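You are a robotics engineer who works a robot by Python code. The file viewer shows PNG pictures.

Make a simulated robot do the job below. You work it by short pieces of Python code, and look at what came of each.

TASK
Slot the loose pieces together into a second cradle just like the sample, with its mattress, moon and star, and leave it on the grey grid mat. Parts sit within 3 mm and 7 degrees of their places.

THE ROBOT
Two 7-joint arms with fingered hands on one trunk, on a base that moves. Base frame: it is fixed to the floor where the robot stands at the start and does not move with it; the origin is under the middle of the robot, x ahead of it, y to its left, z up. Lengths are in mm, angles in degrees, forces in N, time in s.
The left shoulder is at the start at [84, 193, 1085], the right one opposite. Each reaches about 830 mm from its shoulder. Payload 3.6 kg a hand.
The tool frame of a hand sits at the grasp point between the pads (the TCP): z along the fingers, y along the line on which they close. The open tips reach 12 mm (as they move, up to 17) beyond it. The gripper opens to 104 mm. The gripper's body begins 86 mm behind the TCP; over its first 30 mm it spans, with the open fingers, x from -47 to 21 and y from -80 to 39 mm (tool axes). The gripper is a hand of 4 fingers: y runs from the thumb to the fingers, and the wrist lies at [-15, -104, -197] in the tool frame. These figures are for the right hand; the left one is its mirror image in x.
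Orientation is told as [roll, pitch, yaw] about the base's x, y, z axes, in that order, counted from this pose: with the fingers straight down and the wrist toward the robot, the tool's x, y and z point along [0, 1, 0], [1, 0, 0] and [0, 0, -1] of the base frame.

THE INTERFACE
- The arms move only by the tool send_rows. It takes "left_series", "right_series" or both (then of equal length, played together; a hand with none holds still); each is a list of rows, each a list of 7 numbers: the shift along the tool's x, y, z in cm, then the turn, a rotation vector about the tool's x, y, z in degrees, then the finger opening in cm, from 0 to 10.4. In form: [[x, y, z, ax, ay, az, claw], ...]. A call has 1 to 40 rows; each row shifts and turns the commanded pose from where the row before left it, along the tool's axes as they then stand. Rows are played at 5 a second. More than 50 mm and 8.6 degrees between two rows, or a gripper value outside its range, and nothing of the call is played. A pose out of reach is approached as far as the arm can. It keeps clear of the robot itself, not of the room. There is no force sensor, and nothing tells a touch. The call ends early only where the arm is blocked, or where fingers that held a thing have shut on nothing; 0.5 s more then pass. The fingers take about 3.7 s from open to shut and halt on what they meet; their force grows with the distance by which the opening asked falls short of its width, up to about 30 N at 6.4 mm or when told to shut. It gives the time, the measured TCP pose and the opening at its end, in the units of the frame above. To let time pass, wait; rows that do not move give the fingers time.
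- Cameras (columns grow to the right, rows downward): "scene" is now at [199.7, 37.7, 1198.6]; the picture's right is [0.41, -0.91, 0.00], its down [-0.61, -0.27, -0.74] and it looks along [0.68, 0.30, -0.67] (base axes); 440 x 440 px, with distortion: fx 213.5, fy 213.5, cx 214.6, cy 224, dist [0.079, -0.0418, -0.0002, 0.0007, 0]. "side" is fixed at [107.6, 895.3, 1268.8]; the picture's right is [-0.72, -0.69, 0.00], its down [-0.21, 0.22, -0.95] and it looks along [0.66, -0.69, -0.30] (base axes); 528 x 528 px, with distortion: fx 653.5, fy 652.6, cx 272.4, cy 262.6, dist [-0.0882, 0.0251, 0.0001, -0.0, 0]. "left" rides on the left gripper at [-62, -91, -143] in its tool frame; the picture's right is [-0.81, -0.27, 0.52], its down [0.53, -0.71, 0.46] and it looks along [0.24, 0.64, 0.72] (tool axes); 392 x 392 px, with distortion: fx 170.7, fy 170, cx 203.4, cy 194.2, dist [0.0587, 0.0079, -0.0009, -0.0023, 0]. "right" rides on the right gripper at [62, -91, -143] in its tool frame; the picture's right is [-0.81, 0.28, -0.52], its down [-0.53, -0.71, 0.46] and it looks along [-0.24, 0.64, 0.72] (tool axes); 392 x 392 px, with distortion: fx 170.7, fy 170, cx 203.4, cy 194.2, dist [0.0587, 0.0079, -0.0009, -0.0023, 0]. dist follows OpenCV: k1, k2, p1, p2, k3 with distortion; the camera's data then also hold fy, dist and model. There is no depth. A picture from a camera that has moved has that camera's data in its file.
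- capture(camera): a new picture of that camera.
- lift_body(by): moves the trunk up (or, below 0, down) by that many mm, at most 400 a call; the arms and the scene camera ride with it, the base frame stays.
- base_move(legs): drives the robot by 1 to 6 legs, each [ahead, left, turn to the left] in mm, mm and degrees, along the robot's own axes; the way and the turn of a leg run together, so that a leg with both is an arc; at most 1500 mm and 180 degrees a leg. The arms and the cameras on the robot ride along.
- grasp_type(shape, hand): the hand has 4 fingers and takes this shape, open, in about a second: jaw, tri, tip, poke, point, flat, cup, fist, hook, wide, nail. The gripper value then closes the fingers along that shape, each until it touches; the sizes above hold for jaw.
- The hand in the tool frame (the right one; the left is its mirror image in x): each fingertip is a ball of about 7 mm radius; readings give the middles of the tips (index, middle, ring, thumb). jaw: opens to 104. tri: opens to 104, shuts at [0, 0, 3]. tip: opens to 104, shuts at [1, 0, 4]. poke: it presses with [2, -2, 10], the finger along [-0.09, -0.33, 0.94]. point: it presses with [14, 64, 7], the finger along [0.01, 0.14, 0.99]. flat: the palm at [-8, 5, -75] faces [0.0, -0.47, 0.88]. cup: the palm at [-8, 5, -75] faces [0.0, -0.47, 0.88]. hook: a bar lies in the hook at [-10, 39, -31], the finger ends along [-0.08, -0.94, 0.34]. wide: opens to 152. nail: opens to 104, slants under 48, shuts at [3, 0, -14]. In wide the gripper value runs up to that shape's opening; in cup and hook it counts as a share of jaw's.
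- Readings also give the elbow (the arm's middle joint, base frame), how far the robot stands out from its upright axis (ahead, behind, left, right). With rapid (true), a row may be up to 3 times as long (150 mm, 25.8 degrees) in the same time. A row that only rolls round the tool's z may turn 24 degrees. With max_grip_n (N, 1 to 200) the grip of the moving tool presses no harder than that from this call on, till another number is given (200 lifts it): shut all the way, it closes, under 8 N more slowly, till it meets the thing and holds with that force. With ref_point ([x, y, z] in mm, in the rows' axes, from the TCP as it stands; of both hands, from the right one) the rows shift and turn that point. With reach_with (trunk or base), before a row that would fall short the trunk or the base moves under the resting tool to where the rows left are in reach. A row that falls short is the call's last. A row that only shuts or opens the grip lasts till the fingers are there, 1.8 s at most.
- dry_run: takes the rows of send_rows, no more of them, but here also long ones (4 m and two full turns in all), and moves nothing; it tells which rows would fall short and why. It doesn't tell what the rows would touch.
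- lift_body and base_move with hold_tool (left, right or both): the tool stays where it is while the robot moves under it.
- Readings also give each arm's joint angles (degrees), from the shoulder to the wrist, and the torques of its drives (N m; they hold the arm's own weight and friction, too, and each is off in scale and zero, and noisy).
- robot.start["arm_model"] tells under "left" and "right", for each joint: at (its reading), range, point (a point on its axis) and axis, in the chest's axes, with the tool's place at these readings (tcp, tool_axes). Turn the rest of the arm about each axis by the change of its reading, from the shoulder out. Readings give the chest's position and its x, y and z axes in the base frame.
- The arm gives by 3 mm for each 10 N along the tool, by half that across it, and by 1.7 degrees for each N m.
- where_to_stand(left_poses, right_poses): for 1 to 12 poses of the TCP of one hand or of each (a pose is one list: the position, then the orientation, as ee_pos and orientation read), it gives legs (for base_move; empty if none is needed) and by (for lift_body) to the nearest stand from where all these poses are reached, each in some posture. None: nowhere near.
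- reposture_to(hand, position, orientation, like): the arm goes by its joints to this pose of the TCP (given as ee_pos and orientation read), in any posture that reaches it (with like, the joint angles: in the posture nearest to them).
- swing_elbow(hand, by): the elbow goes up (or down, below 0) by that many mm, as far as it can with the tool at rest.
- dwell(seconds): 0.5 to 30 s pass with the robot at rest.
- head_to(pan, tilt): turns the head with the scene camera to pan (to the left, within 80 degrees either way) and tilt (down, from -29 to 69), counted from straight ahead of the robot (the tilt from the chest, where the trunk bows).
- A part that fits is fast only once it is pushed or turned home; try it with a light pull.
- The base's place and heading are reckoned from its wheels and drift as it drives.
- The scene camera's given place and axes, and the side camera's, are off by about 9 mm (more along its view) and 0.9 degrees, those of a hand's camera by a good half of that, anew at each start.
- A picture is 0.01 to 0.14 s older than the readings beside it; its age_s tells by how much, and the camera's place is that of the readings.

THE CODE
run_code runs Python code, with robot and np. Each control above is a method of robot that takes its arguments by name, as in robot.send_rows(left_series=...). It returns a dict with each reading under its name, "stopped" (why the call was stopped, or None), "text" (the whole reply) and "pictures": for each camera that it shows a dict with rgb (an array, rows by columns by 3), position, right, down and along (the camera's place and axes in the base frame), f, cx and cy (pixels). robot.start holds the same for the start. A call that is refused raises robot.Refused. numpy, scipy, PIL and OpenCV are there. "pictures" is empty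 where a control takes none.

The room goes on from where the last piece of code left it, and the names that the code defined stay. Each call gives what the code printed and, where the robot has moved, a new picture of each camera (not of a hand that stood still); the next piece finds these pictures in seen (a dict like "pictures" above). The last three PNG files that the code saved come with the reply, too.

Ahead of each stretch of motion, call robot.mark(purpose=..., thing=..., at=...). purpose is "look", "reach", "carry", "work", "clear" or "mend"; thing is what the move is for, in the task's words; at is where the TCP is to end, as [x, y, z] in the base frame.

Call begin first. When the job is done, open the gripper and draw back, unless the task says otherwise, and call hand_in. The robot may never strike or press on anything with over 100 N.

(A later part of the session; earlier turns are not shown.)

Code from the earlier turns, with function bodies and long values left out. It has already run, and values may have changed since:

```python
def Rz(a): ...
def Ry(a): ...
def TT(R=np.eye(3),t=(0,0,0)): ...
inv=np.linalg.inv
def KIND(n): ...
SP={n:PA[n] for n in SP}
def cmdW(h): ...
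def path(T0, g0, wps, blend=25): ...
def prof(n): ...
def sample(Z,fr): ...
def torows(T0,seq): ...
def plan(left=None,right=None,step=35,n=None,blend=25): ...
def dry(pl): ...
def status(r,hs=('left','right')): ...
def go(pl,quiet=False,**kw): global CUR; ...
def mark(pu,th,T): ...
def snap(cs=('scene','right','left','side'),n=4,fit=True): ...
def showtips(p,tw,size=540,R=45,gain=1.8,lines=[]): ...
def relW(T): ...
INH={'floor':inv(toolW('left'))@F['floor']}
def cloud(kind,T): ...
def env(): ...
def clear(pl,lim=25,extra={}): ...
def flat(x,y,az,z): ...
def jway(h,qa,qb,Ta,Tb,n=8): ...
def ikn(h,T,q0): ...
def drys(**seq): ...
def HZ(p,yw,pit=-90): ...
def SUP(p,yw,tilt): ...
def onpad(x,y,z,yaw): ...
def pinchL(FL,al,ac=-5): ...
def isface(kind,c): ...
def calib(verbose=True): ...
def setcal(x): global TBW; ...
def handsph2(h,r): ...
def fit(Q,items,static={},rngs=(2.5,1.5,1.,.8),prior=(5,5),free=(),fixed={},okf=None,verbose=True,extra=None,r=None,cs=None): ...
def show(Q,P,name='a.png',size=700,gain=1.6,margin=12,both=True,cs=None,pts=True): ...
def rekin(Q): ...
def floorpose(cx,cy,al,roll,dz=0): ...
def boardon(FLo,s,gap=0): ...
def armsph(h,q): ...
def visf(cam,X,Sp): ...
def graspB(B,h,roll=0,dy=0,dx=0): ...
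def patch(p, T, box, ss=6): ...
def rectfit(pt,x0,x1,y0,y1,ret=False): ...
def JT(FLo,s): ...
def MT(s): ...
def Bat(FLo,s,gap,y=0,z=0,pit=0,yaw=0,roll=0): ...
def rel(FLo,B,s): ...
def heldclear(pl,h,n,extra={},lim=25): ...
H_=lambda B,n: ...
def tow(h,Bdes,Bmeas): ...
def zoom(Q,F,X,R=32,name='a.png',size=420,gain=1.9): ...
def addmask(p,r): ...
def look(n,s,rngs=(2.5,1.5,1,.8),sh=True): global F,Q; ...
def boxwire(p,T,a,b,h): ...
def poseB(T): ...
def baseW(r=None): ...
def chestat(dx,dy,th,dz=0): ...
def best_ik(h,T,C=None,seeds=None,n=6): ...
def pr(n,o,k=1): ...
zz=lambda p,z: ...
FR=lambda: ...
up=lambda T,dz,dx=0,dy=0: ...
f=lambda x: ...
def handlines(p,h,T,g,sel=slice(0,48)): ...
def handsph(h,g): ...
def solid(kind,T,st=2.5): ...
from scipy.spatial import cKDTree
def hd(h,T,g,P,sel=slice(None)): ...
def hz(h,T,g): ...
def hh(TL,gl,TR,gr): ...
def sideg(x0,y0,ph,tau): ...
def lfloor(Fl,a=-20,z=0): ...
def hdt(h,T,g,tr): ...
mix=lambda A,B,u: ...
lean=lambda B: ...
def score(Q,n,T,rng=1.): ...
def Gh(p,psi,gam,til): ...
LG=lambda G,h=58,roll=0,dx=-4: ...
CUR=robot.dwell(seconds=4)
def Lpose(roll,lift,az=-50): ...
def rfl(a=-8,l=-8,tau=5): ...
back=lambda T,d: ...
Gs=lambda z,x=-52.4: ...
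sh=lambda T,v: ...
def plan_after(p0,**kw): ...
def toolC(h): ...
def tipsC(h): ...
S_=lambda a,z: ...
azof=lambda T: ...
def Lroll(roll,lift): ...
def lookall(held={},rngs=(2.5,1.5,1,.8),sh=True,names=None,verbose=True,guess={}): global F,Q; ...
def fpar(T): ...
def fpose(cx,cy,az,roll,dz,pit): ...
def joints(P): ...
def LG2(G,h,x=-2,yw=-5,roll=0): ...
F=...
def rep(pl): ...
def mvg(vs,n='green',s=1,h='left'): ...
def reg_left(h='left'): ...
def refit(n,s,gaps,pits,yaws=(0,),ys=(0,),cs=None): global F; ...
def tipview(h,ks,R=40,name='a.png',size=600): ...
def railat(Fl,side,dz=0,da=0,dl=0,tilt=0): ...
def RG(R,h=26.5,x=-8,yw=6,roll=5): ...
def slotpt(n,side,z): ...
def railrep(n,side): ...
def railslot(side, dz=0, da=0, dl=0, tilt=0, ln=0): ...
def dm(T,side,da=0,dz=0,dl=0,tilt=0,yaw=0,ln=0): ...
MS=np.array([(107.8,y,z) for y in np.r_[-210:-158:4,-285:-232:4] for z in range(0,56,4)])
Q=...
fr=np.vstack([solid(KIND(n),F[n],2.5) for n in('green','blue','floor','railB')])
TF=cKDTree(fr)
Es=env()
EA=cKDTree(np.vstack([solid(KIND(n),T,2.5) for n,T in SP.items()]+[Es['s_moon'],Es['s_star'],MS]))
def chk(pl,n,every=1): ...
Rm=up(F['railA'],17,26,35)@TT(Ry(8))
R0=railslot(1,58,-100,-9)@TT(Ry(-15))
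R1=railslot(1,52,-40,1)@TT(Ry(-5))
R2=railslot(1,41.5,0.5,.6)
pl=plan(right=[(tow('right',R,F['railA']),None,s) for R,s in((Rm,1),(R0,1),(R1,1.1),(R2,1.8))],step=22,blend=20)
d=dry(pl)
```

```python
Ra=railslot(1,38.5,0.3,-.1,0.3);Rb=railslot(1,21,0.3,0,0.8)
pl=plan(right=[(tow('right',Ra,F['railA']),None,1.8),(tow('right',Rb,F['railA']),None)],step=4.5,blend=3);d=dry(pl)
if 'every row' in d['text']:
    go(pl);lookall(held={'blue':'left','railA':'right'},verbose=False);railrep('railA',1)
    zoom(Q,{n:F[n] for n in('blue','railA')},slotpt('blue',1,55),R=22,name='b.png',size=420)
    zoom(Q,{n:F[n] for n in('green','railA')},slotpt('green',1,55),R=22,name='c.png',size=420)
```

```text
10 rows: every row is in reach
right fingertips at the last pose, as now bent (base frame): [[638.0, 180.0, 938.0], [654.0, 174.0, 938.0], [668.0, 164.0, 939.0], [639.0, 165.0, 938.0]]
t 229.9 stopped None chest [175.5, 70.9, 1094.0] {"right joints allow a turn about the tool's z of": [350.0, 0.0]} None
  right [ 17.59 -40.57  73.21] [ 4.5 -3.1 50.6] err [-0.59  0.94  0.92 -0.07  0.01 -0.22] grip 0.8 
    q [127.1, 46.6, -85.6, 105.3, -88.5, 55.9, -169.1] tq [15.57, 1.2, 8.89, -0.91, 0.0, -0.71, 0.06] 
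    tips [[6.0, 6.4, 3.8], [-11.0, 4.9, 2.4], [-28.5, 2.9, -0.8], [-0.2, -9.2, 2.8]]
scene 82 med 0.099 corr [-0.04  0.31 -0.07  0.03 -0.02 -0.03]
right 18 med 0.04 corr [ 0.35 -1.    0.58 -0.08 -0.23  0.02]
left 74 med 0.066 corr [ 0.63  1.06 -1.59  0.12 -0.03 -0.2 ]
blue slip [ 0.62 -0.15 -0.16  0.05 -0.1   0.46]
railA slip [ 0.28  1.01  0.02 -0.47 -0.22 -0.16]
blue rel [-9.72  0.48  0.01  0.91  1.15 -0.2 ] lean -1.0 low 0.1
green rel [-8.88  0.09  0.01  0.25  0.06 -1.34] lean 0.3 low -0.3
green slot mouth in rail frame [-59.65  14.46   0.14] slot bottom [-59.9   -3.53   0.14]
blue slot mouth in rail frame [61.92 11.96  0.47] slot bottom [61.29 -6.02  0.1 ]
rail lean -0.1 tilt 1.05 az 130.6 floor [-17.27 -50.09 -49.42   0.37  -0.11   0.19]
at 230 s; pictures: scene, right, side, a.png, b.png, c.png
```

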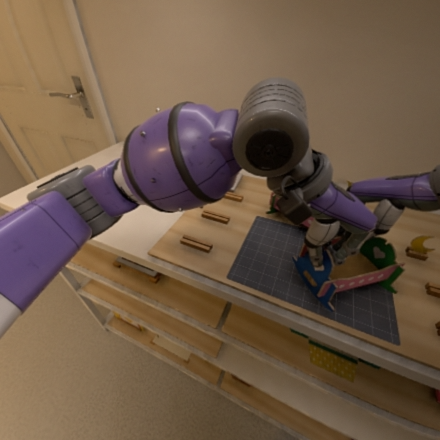

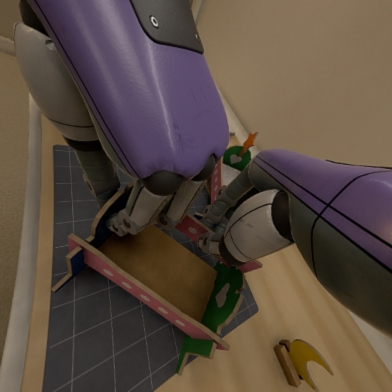

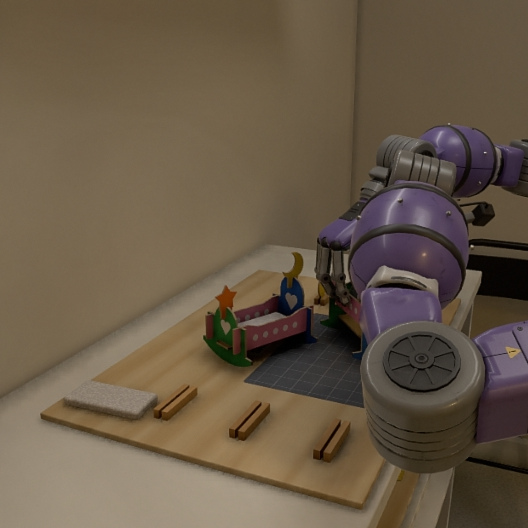

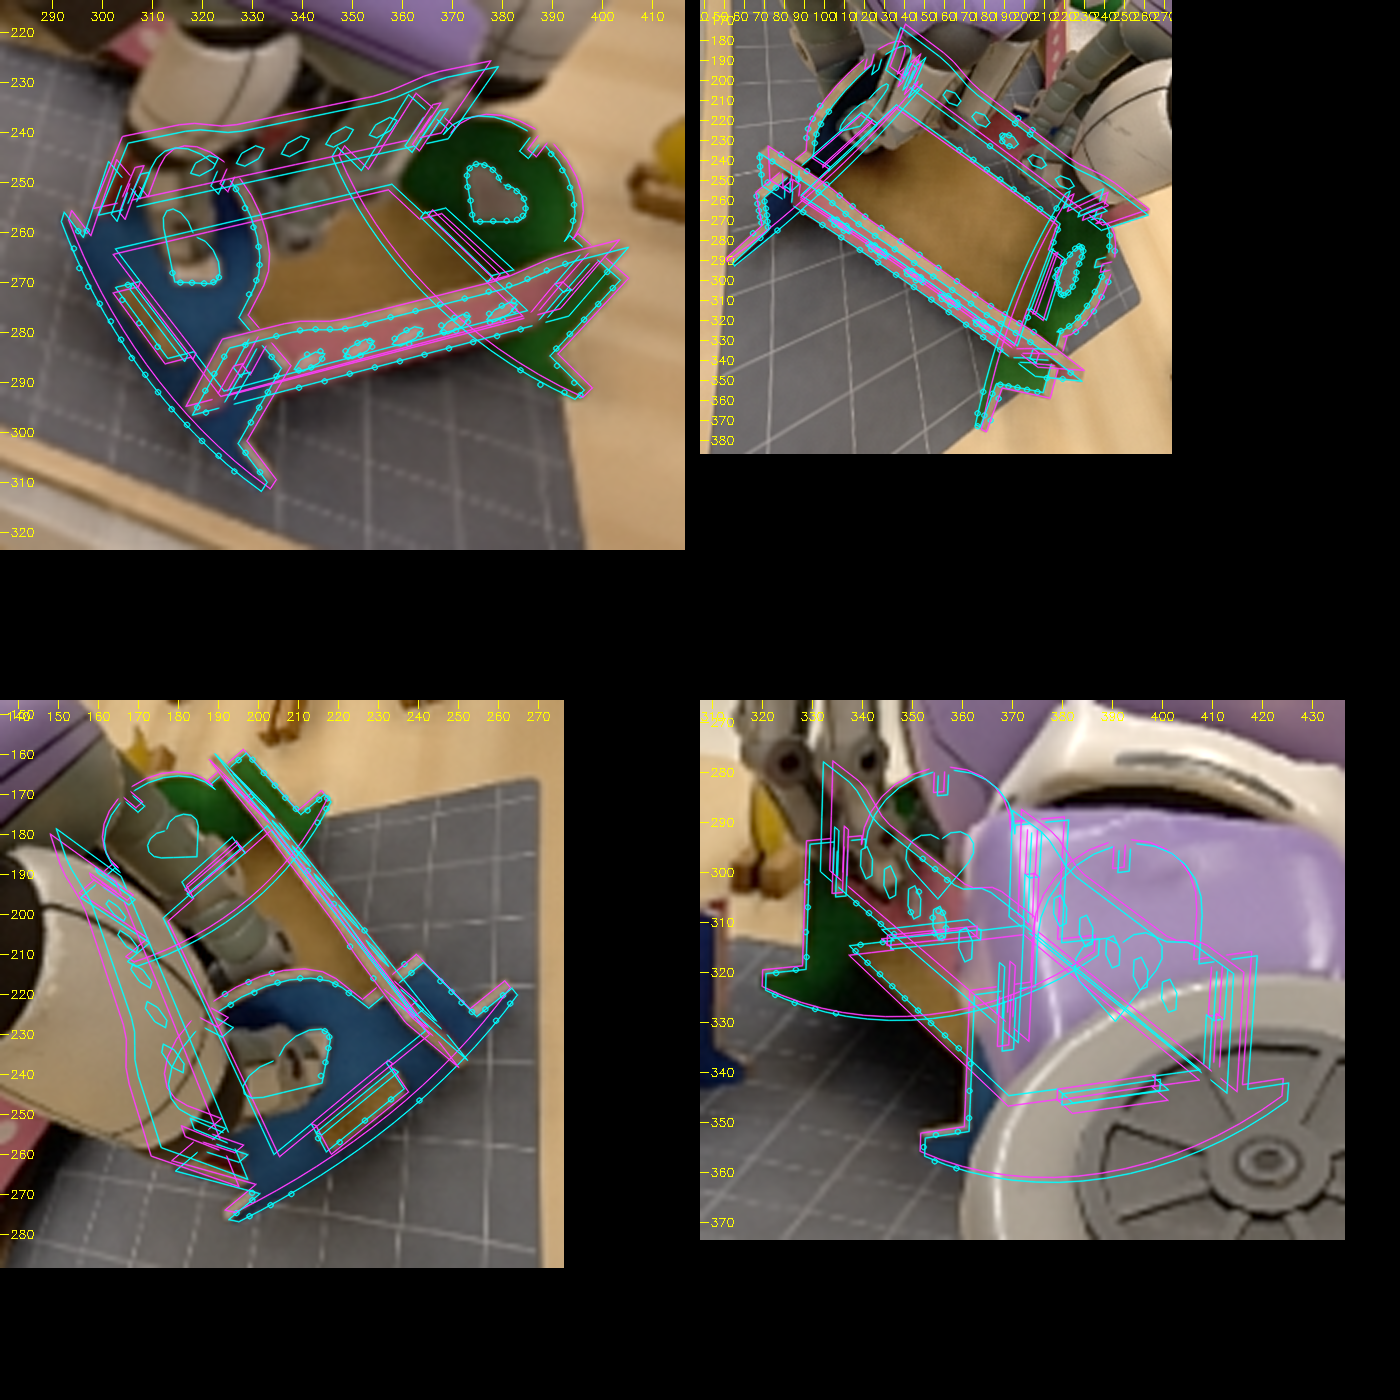

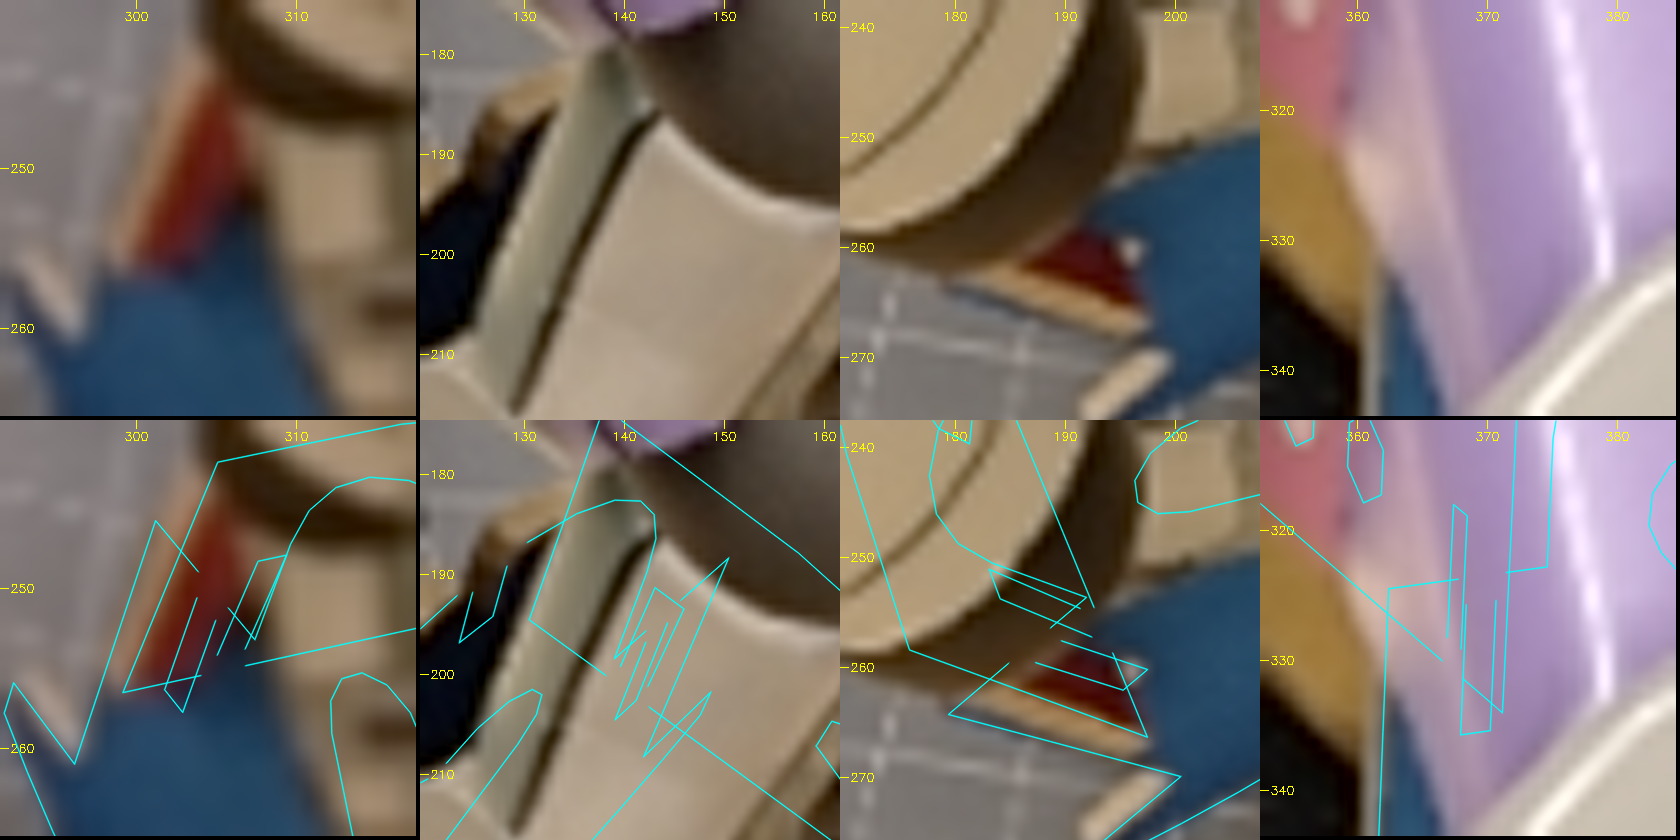

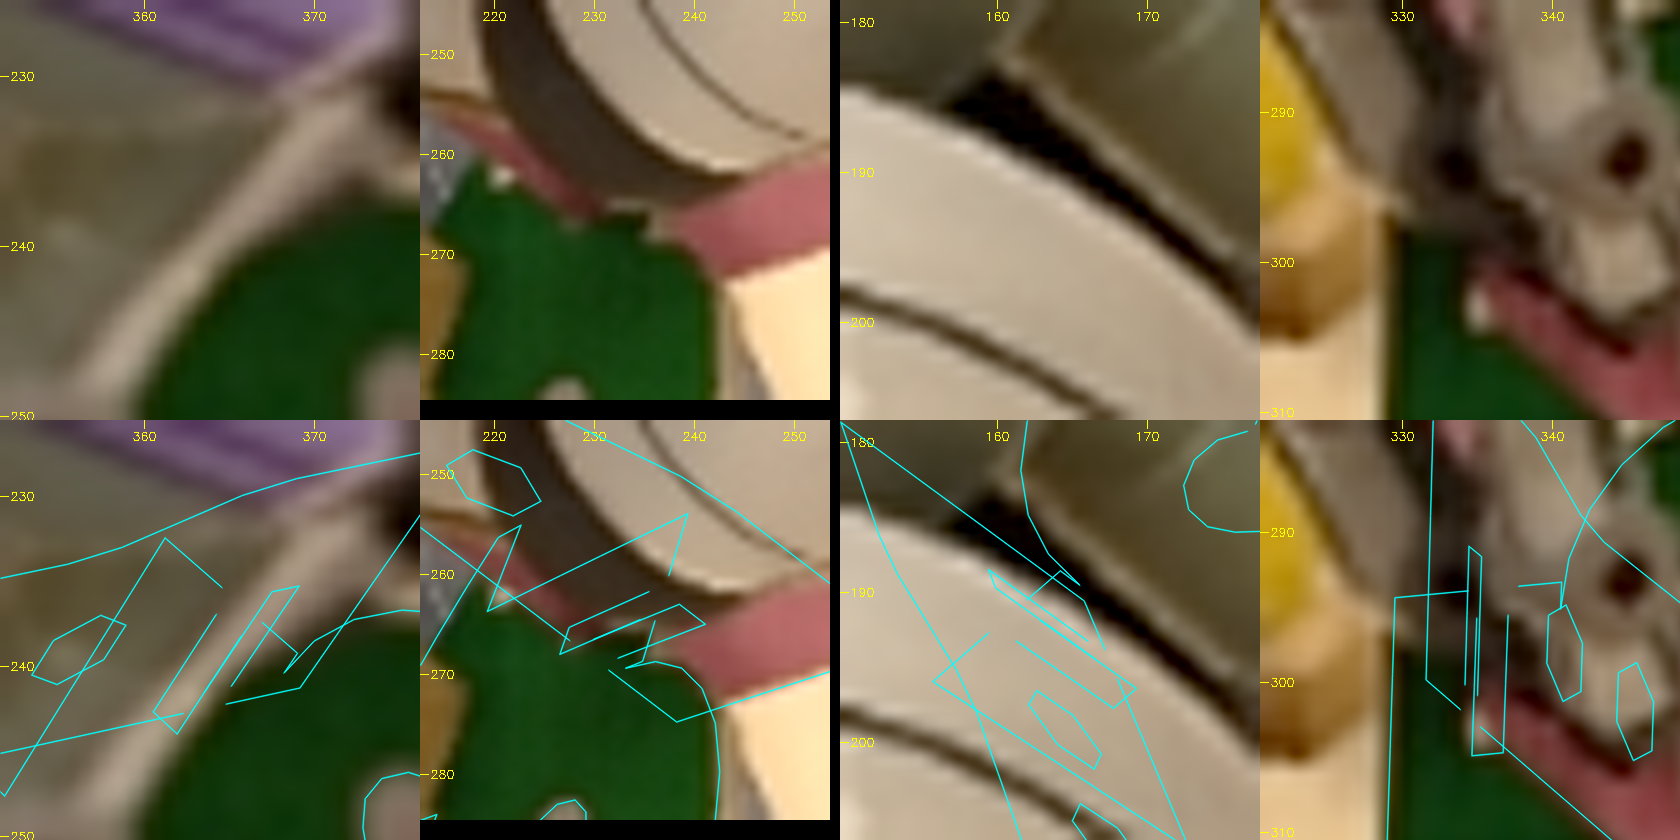

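```python
C0=cmdW('right')
B=dm(C0,1,-.4,-6.3,0,1.0,-.1);C=dm(C0,1,1.0,-6.3,0,1.0,-.1)
mark('work','second pink side rail',H_(railslot(1),'railA'))
pl={'right':[(mix(C0,B,.3),1.),(mix(C0,B,.7),1.),(B,1.),(mix(B,C,.6),1.),(C,1.)]};d=dry(pl)
if 'every row' in d['text']:
    go(pl);lookall(held={'blue':'left','railA':'right'},verbose=False,sh=False);railrep('railA',1)
    zoom(Q,{n:F[n] for n in('blue','railA')},slotpt('blue',1,50),R=22,name='b.png',size=420)
    zoom(Q,{n:F[n] for n in('green','railA')},slotpt('green',1,50),R=22,name='c.png',size=420)
```

```text
5 rows: every row is in reach
right fingertips at the last pose, as now bent (base frame): [[638.0, 181.0, 932.0], [653.0, 173.0, 931.0], [668.0, 165.0, 933.0], [638.0, 165.0, 932.0]]
t 231.2 stopped None chest [175.5, 70.9, 1094.0] {"right joints allow a turn about the tool's z of": [350.0, 0.0]} None
  right [ 16.42 -40.58  66.31] [ 5.3 -2.9 50. ] err [-0.75  0.06  1.45  0.25 -0.2   0.24] grip 0.8 
    q [126.2, 46.7, -85.7, 105.5, -88.8, 55.3, -168.5] tq [16.56, 1.21, 8.42, -0.37, -0.1, -0.76, 0.07] 
    tips [[6.0, 6.4, 3.8], [-11.0, 4.9, 2.4], [-28.5, 2.9, -0.8], [-0.2, -9.2, 2.8]]
scene 82 med 0.095 corr [ 0.01  0.3  -0.02  0.03 -0.01 -0.03]
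right 19 med 0.021 corr [ 0.05  0.02 -0.17  0.14 -0.08 -0.  ]
left 73 med 0.07 corr [ 0.7   1.06 -1.57  0.13 -0.03 -0.2 ]
blue slip [-0.08  0.12  1.42 -1.09  0.15 -0.13]
railA slip [ 0.73 -0.17  0.43  0.49  0.34 -0.57]
blue rel [-9.4   0.2   0.03  1.4   0.06 -0.05] lean 0.1 low 0.1
green rel [-8.87 -0.01 -0.01  0.11 -0.71 -0.9 ] lean -0.5 low -0.4
green slot mouth in rail frame [-59.55  21.92   0.05] slot bottom [-60.13   3.94   0.45]
blue slot mouth in rail frame [61.01 18.73  0.59] slot bottom [60.64  0.74  0.52]
rail lean -0.9 tilt 1.31 az 130.4 floor [-17.66 -49.66 -49.42  -0.25  -0.16   0.19]
at 231 s; pictures: scene, right, side, b.png, c.png
```

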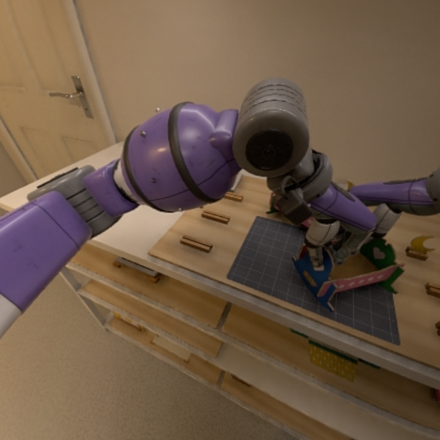

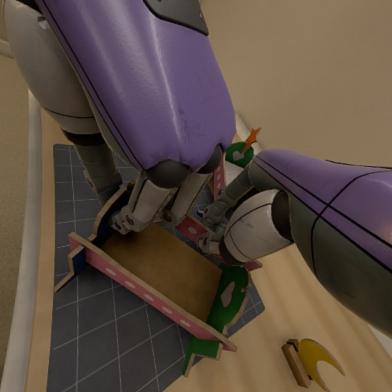

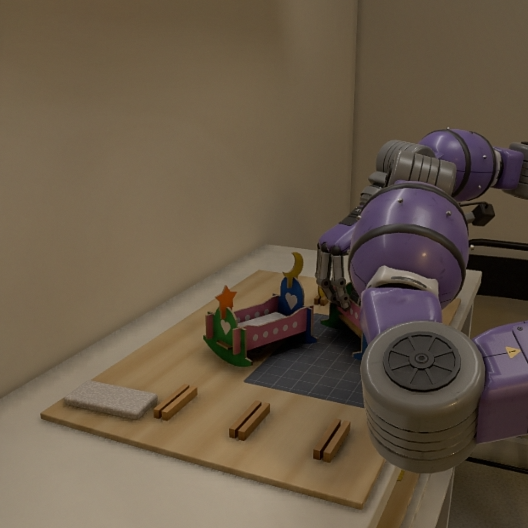

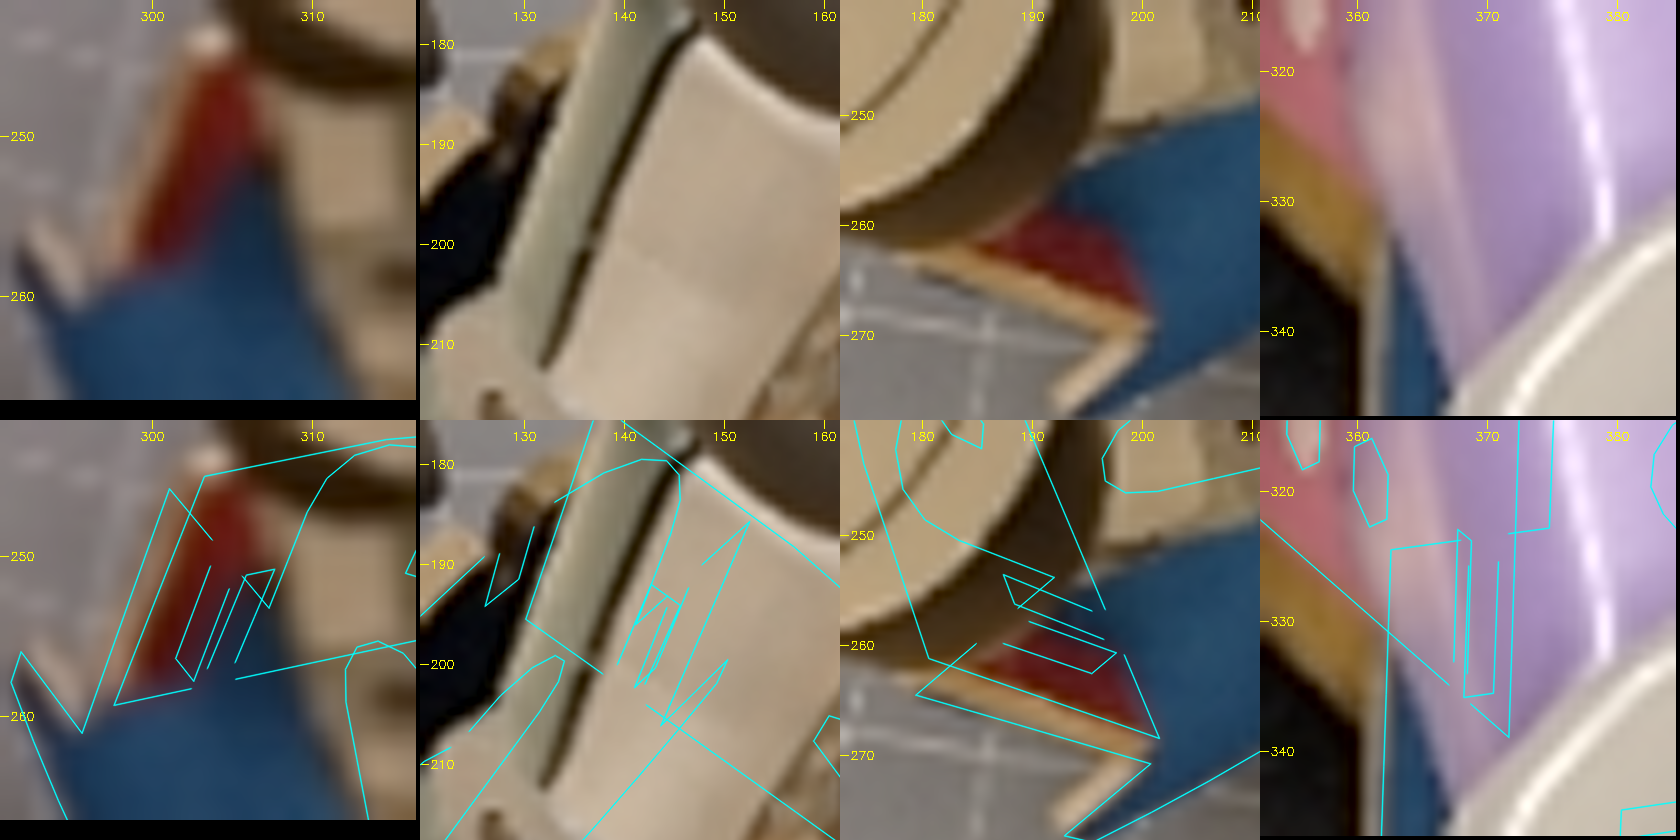

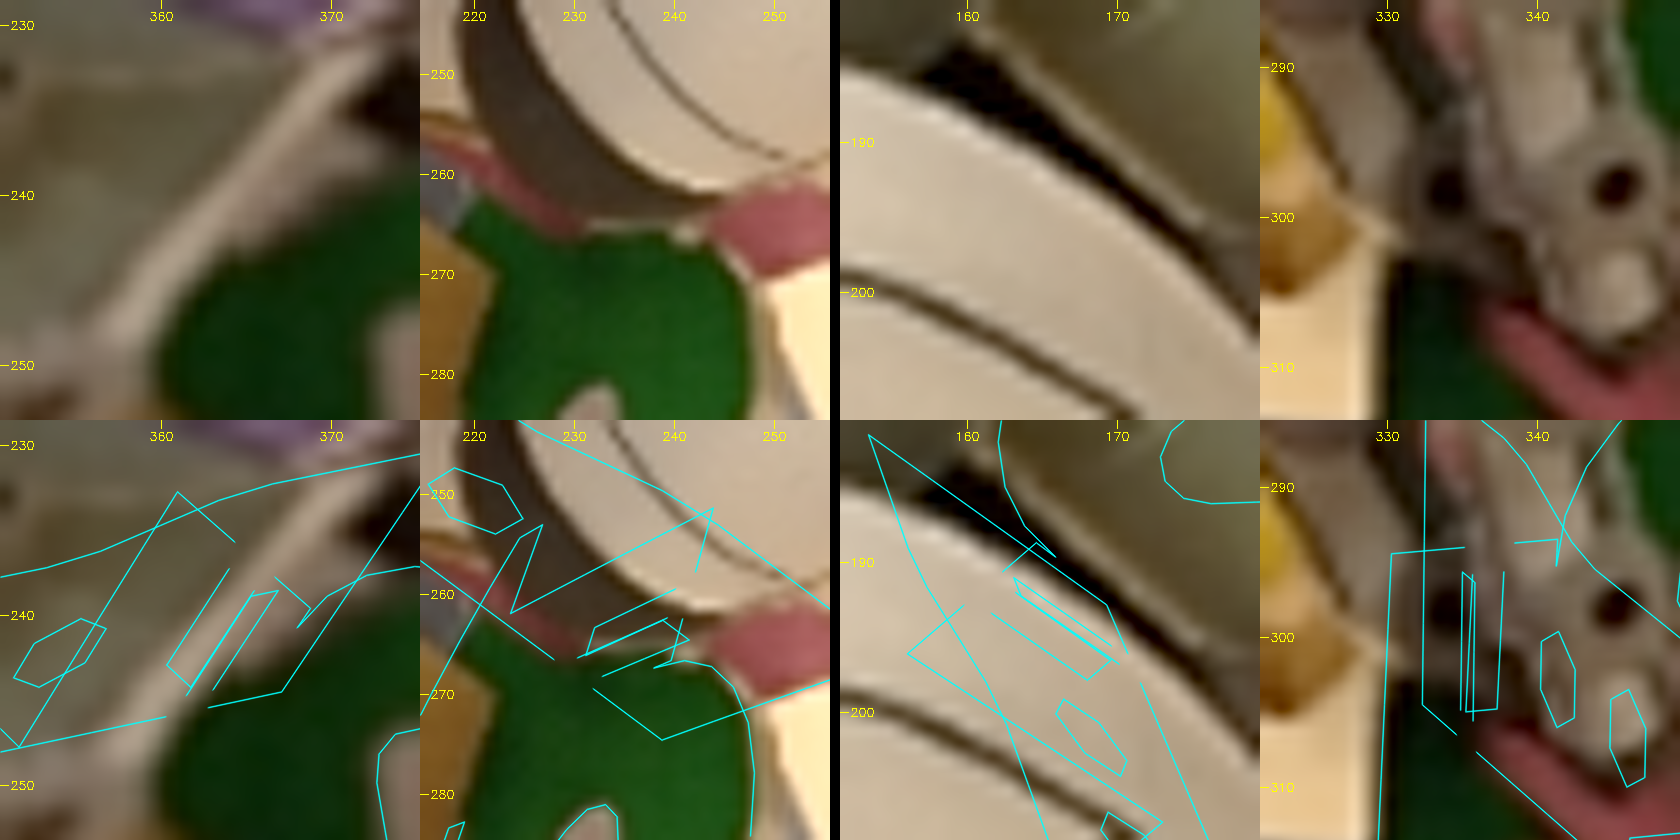

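```python
C0=cmdW('right');R=F['railA'];Pv=R@TT(t=(-59.8,3,0))
A=Pv@TT(Rz(-1.6))@inv(Pv)@C0;A=dm(A,1,0.6,-2,0.2);B=dm(A,1,-.3,-7.5,0)
pl=plan(right=[(A,None),(B,None)],step=4,blend=3);d=dry(pl)
if 'every row' in d['text']:
    go(pl);lookall(held={'blue':'left','railA':'right'},verbose=False,sh=False);railrep('railA',1);railrep('railB',-1)
    zoom(Q,{n:F[n] for n in('blue','railA')},slotpt('blue',1,45),R=25,name='b.png',size=420)
```

```text
7 rows: every row is in reach
right fingertips at the last pose, as now bent (base frame): [[637.0, 181.0, 921.0], [652.0, 174.0, 921.0], [668.0, 166.0, 922.0], [637.0, 165.0, 921.0]]
t 233.2 stopped None chest [175.5, 70.9, 1094.0] {"right joints allow a turn about the tool's z of": [80.0, 0.0]} None
  right [ 16.17 -38.89  55.61] [ 3.8 -2.9 50.2] err [-0.34  0.93  1.46 -0.01 -0.12  0.13] grip 0.8 
    q [125.5, 46.5, -86.5, 106.4, -91.7, 54.4, -167.5] tq [16.11, 0.44, 8.67, -0.72, -0.07, -0.74, 0.12] 
    tips [[6.0, 6.4, 3.8], [-11.0, 4.9, 2.4], [-28.5, 2.9, -0.8], [-0.2, -9.2, 2.8]]
scene 83 med 0.1 corr [ 0.04  0.35 -0.12  0.04 -0.03 -0.03]
right 19 med 0.017 corr [-0.83  0.77 -0.18 -0.03 -0.09  0.03]
left 74 med 0.065 corr [ 0.67  1.01 -1.56  0.12 -0.03 -0.19]
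blue slip [-0.4   0.06 -1.04  0.84  0.04 -0.21]
railA slip [-0.66  0.72  1.93 -2.78 -0.06  0.72]
blue rel [-9.74  0.29 -0.01  0.1   0.91 -0.06] lean -0.7 low 0.2
green rel [-9.05  0.07  0.01  0.1  -0.36 -0.1 ] lean -0.2 low -0.1
green slot mouth in rail frame [-59.97  31.8    1.26] slot bottom [-60.13  13.82   0.38]
blue slot mouth in rail frame [60.39 31.31  0.66] slot bottom [60.05 13.33 -0.29]
rail lean 2.1 tilt 0.36 az 130.5 floor [-17.47 -49.92 -49.37   0.84   0.03   0.19]
green slot mouth in rail frame [-59.91  35.95  -0.42] slot bottom [-60.05  17.95  -0.28]
blue slot mouth in rail frame [60.41 35.82 -0.57] slot bottom [60.1  17.82 -0.49]
rail lean -1.2 tilt 0.28 az 130.7 floor [-17.47 -49.92 -49.37   0.84   0.03   0.19]
at 233 s; pictures: scene, right, side, b.png
```

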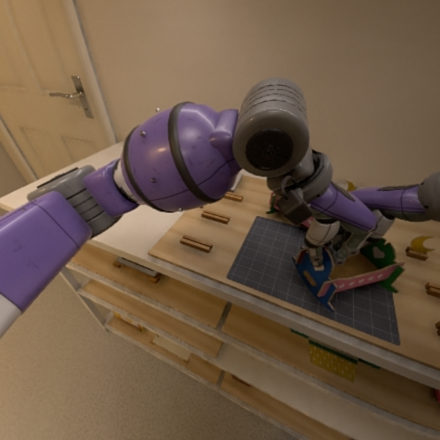

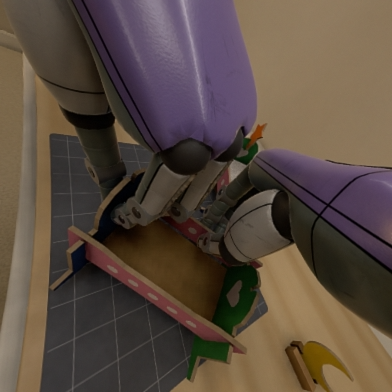

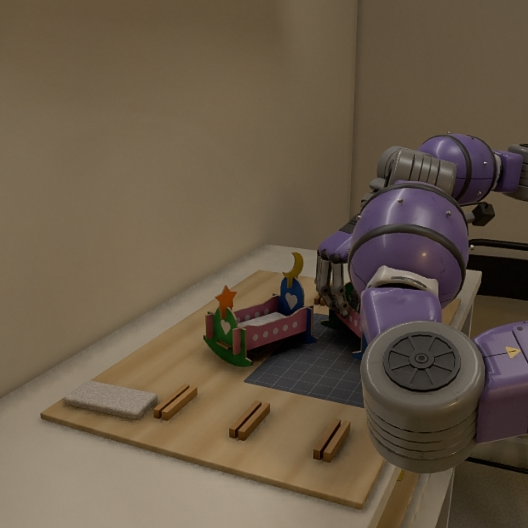

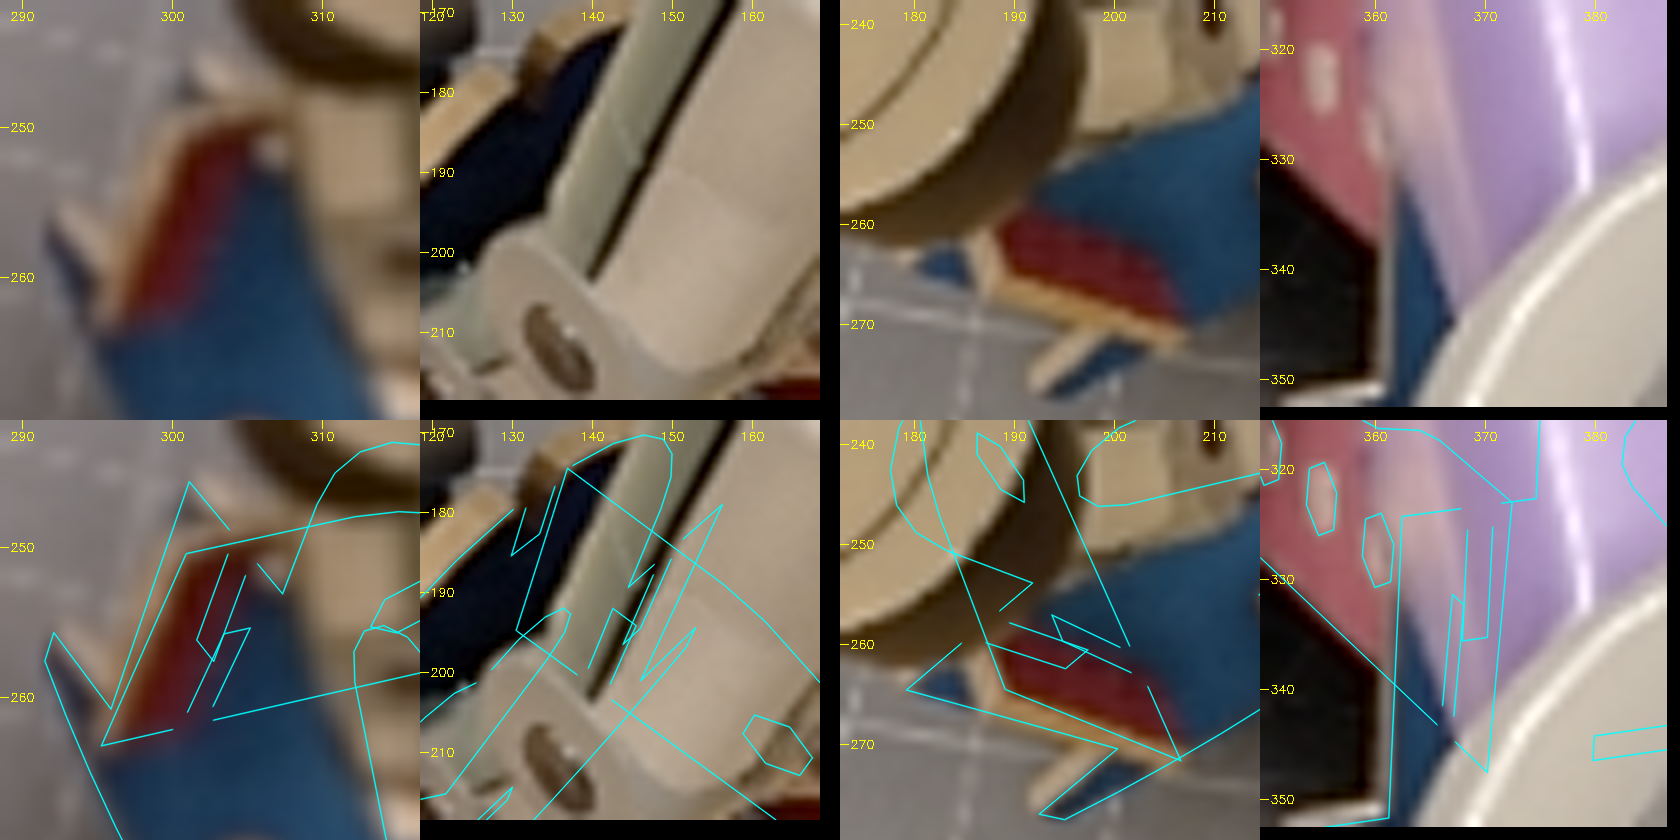

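```python
C0=cmdW('right');A=dm(C0,1,0,-6.0,.4,-.3)
pl={'right':[(mix(C0,A,u),1.) for u in(.35,.7,1,1)]};d=dry(pl)
if 'every row' in d['text']:
    go(pl);lookall(held={'blue':'left','railA':'right'},verbose=False);railrep('railA',1);railrep('railB',-1)
    zoom(Q,{n:F[n] for n in('blue','railA')},slotpt('blue',1,45),R=25,name='b.png',size=420)
    TC=toolC('right');print([(g,hh(toolC('left'),2,TC,g),hd('right',TC,g,solid('green',F['green'],2.5)),hdt('right',TC,g,EA)) for g in(2,15,22)])
```

```text
4 rows: every row is in reach
right fingertips at the last pose, as now bent (base frame): [[637.0, 182.0, 915.0], [653.0, 174.0, 915.0], [668.0, 166.0, 917.0], [638.0, 165.0, 915.0]]
t 234.5 stopped None chest [175.5, 70.9, 1094.0] {"right joints allow a turn about the tool's z of": [80.0, 0.0]} None
  right [ 18.3  -38.27  51.21] [ 3.8 -2.9 50.2] err [-1.44  2.54 -0.14 -0.06  0.18  0.14] grip 0.9 
    q [124.9, 46.5, -86.7, 106.5, -92.3, 53.9, -167.4] tq [15.11, 0.97, 8.2, -0.26, -0.07, -0.42, 0.08] 
    tips [[6.0, 6.4, 3.8], [-10.0, 5.6, 2.2], [-28.5, 2.9, -0.8], [-0.2, -9.2, 2.8]]
scene 83 med 0.096 corr [ 0.05  0.37 -0.03  0.04 -0.01 -0.04]
right 20 med 0.047 corr [-0.31 -1.12  0.12 -0.05  0.02 -0.1 ]
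left 73 med 0.068 corr [ 0.57  1.06 -1.56  0.12 -0.03 -0.2 ]
blue slip [ 1.71 -0.19  0.33 -0.23  0.1   1.26]
railA slip [ 0.9  -2.02 -4.3   3.37  1.29 -0.61]
blue rel [-9.58 -0.03  0.    0.03  0.41 -0.89] lean -0.5 low -0.1
green rel [-9.28  0.06  0.    0.03 -0.9  -0.59] lean -0.9 low -0.0
green slot mouth in rail frame [-59.61  35.73  -0.13] slot bottom [-59.8   17.74  -0.41]
blue slot mouth in rail frame [59.85 36.27  0.32] slot bottom [59.81 18.27  0.03]
rail lean -1.3 tilt -0.3 az 131.8 floor [-18.5  -50.35 -48.44   2.18  -0.15  -0.02]
green slot mouth in rail frame [-59.53  35.83  -0.46] slot bottom [-59.81  17.83  -0.34]
blue slot mouth in rail frame [60.28 35.8  -0.56] slot bottom [60.14 17.8  -0.46]
rail lean -2.5 tilt -0.01 az 131.5 floor [-18.5  -50.35 -48.44   2.18  -0.15  -0.02]
[(2, (14.5, (32, 54)), (11.0, 24), 12.1), (15, (14.5, (32, 54)), (14.0, 24), 8.4), (22, (14.5, (32, 54)), (16.1, 24), 6.2)]
at 234 s; pictures: scene, right, side, a.png, b.png
```

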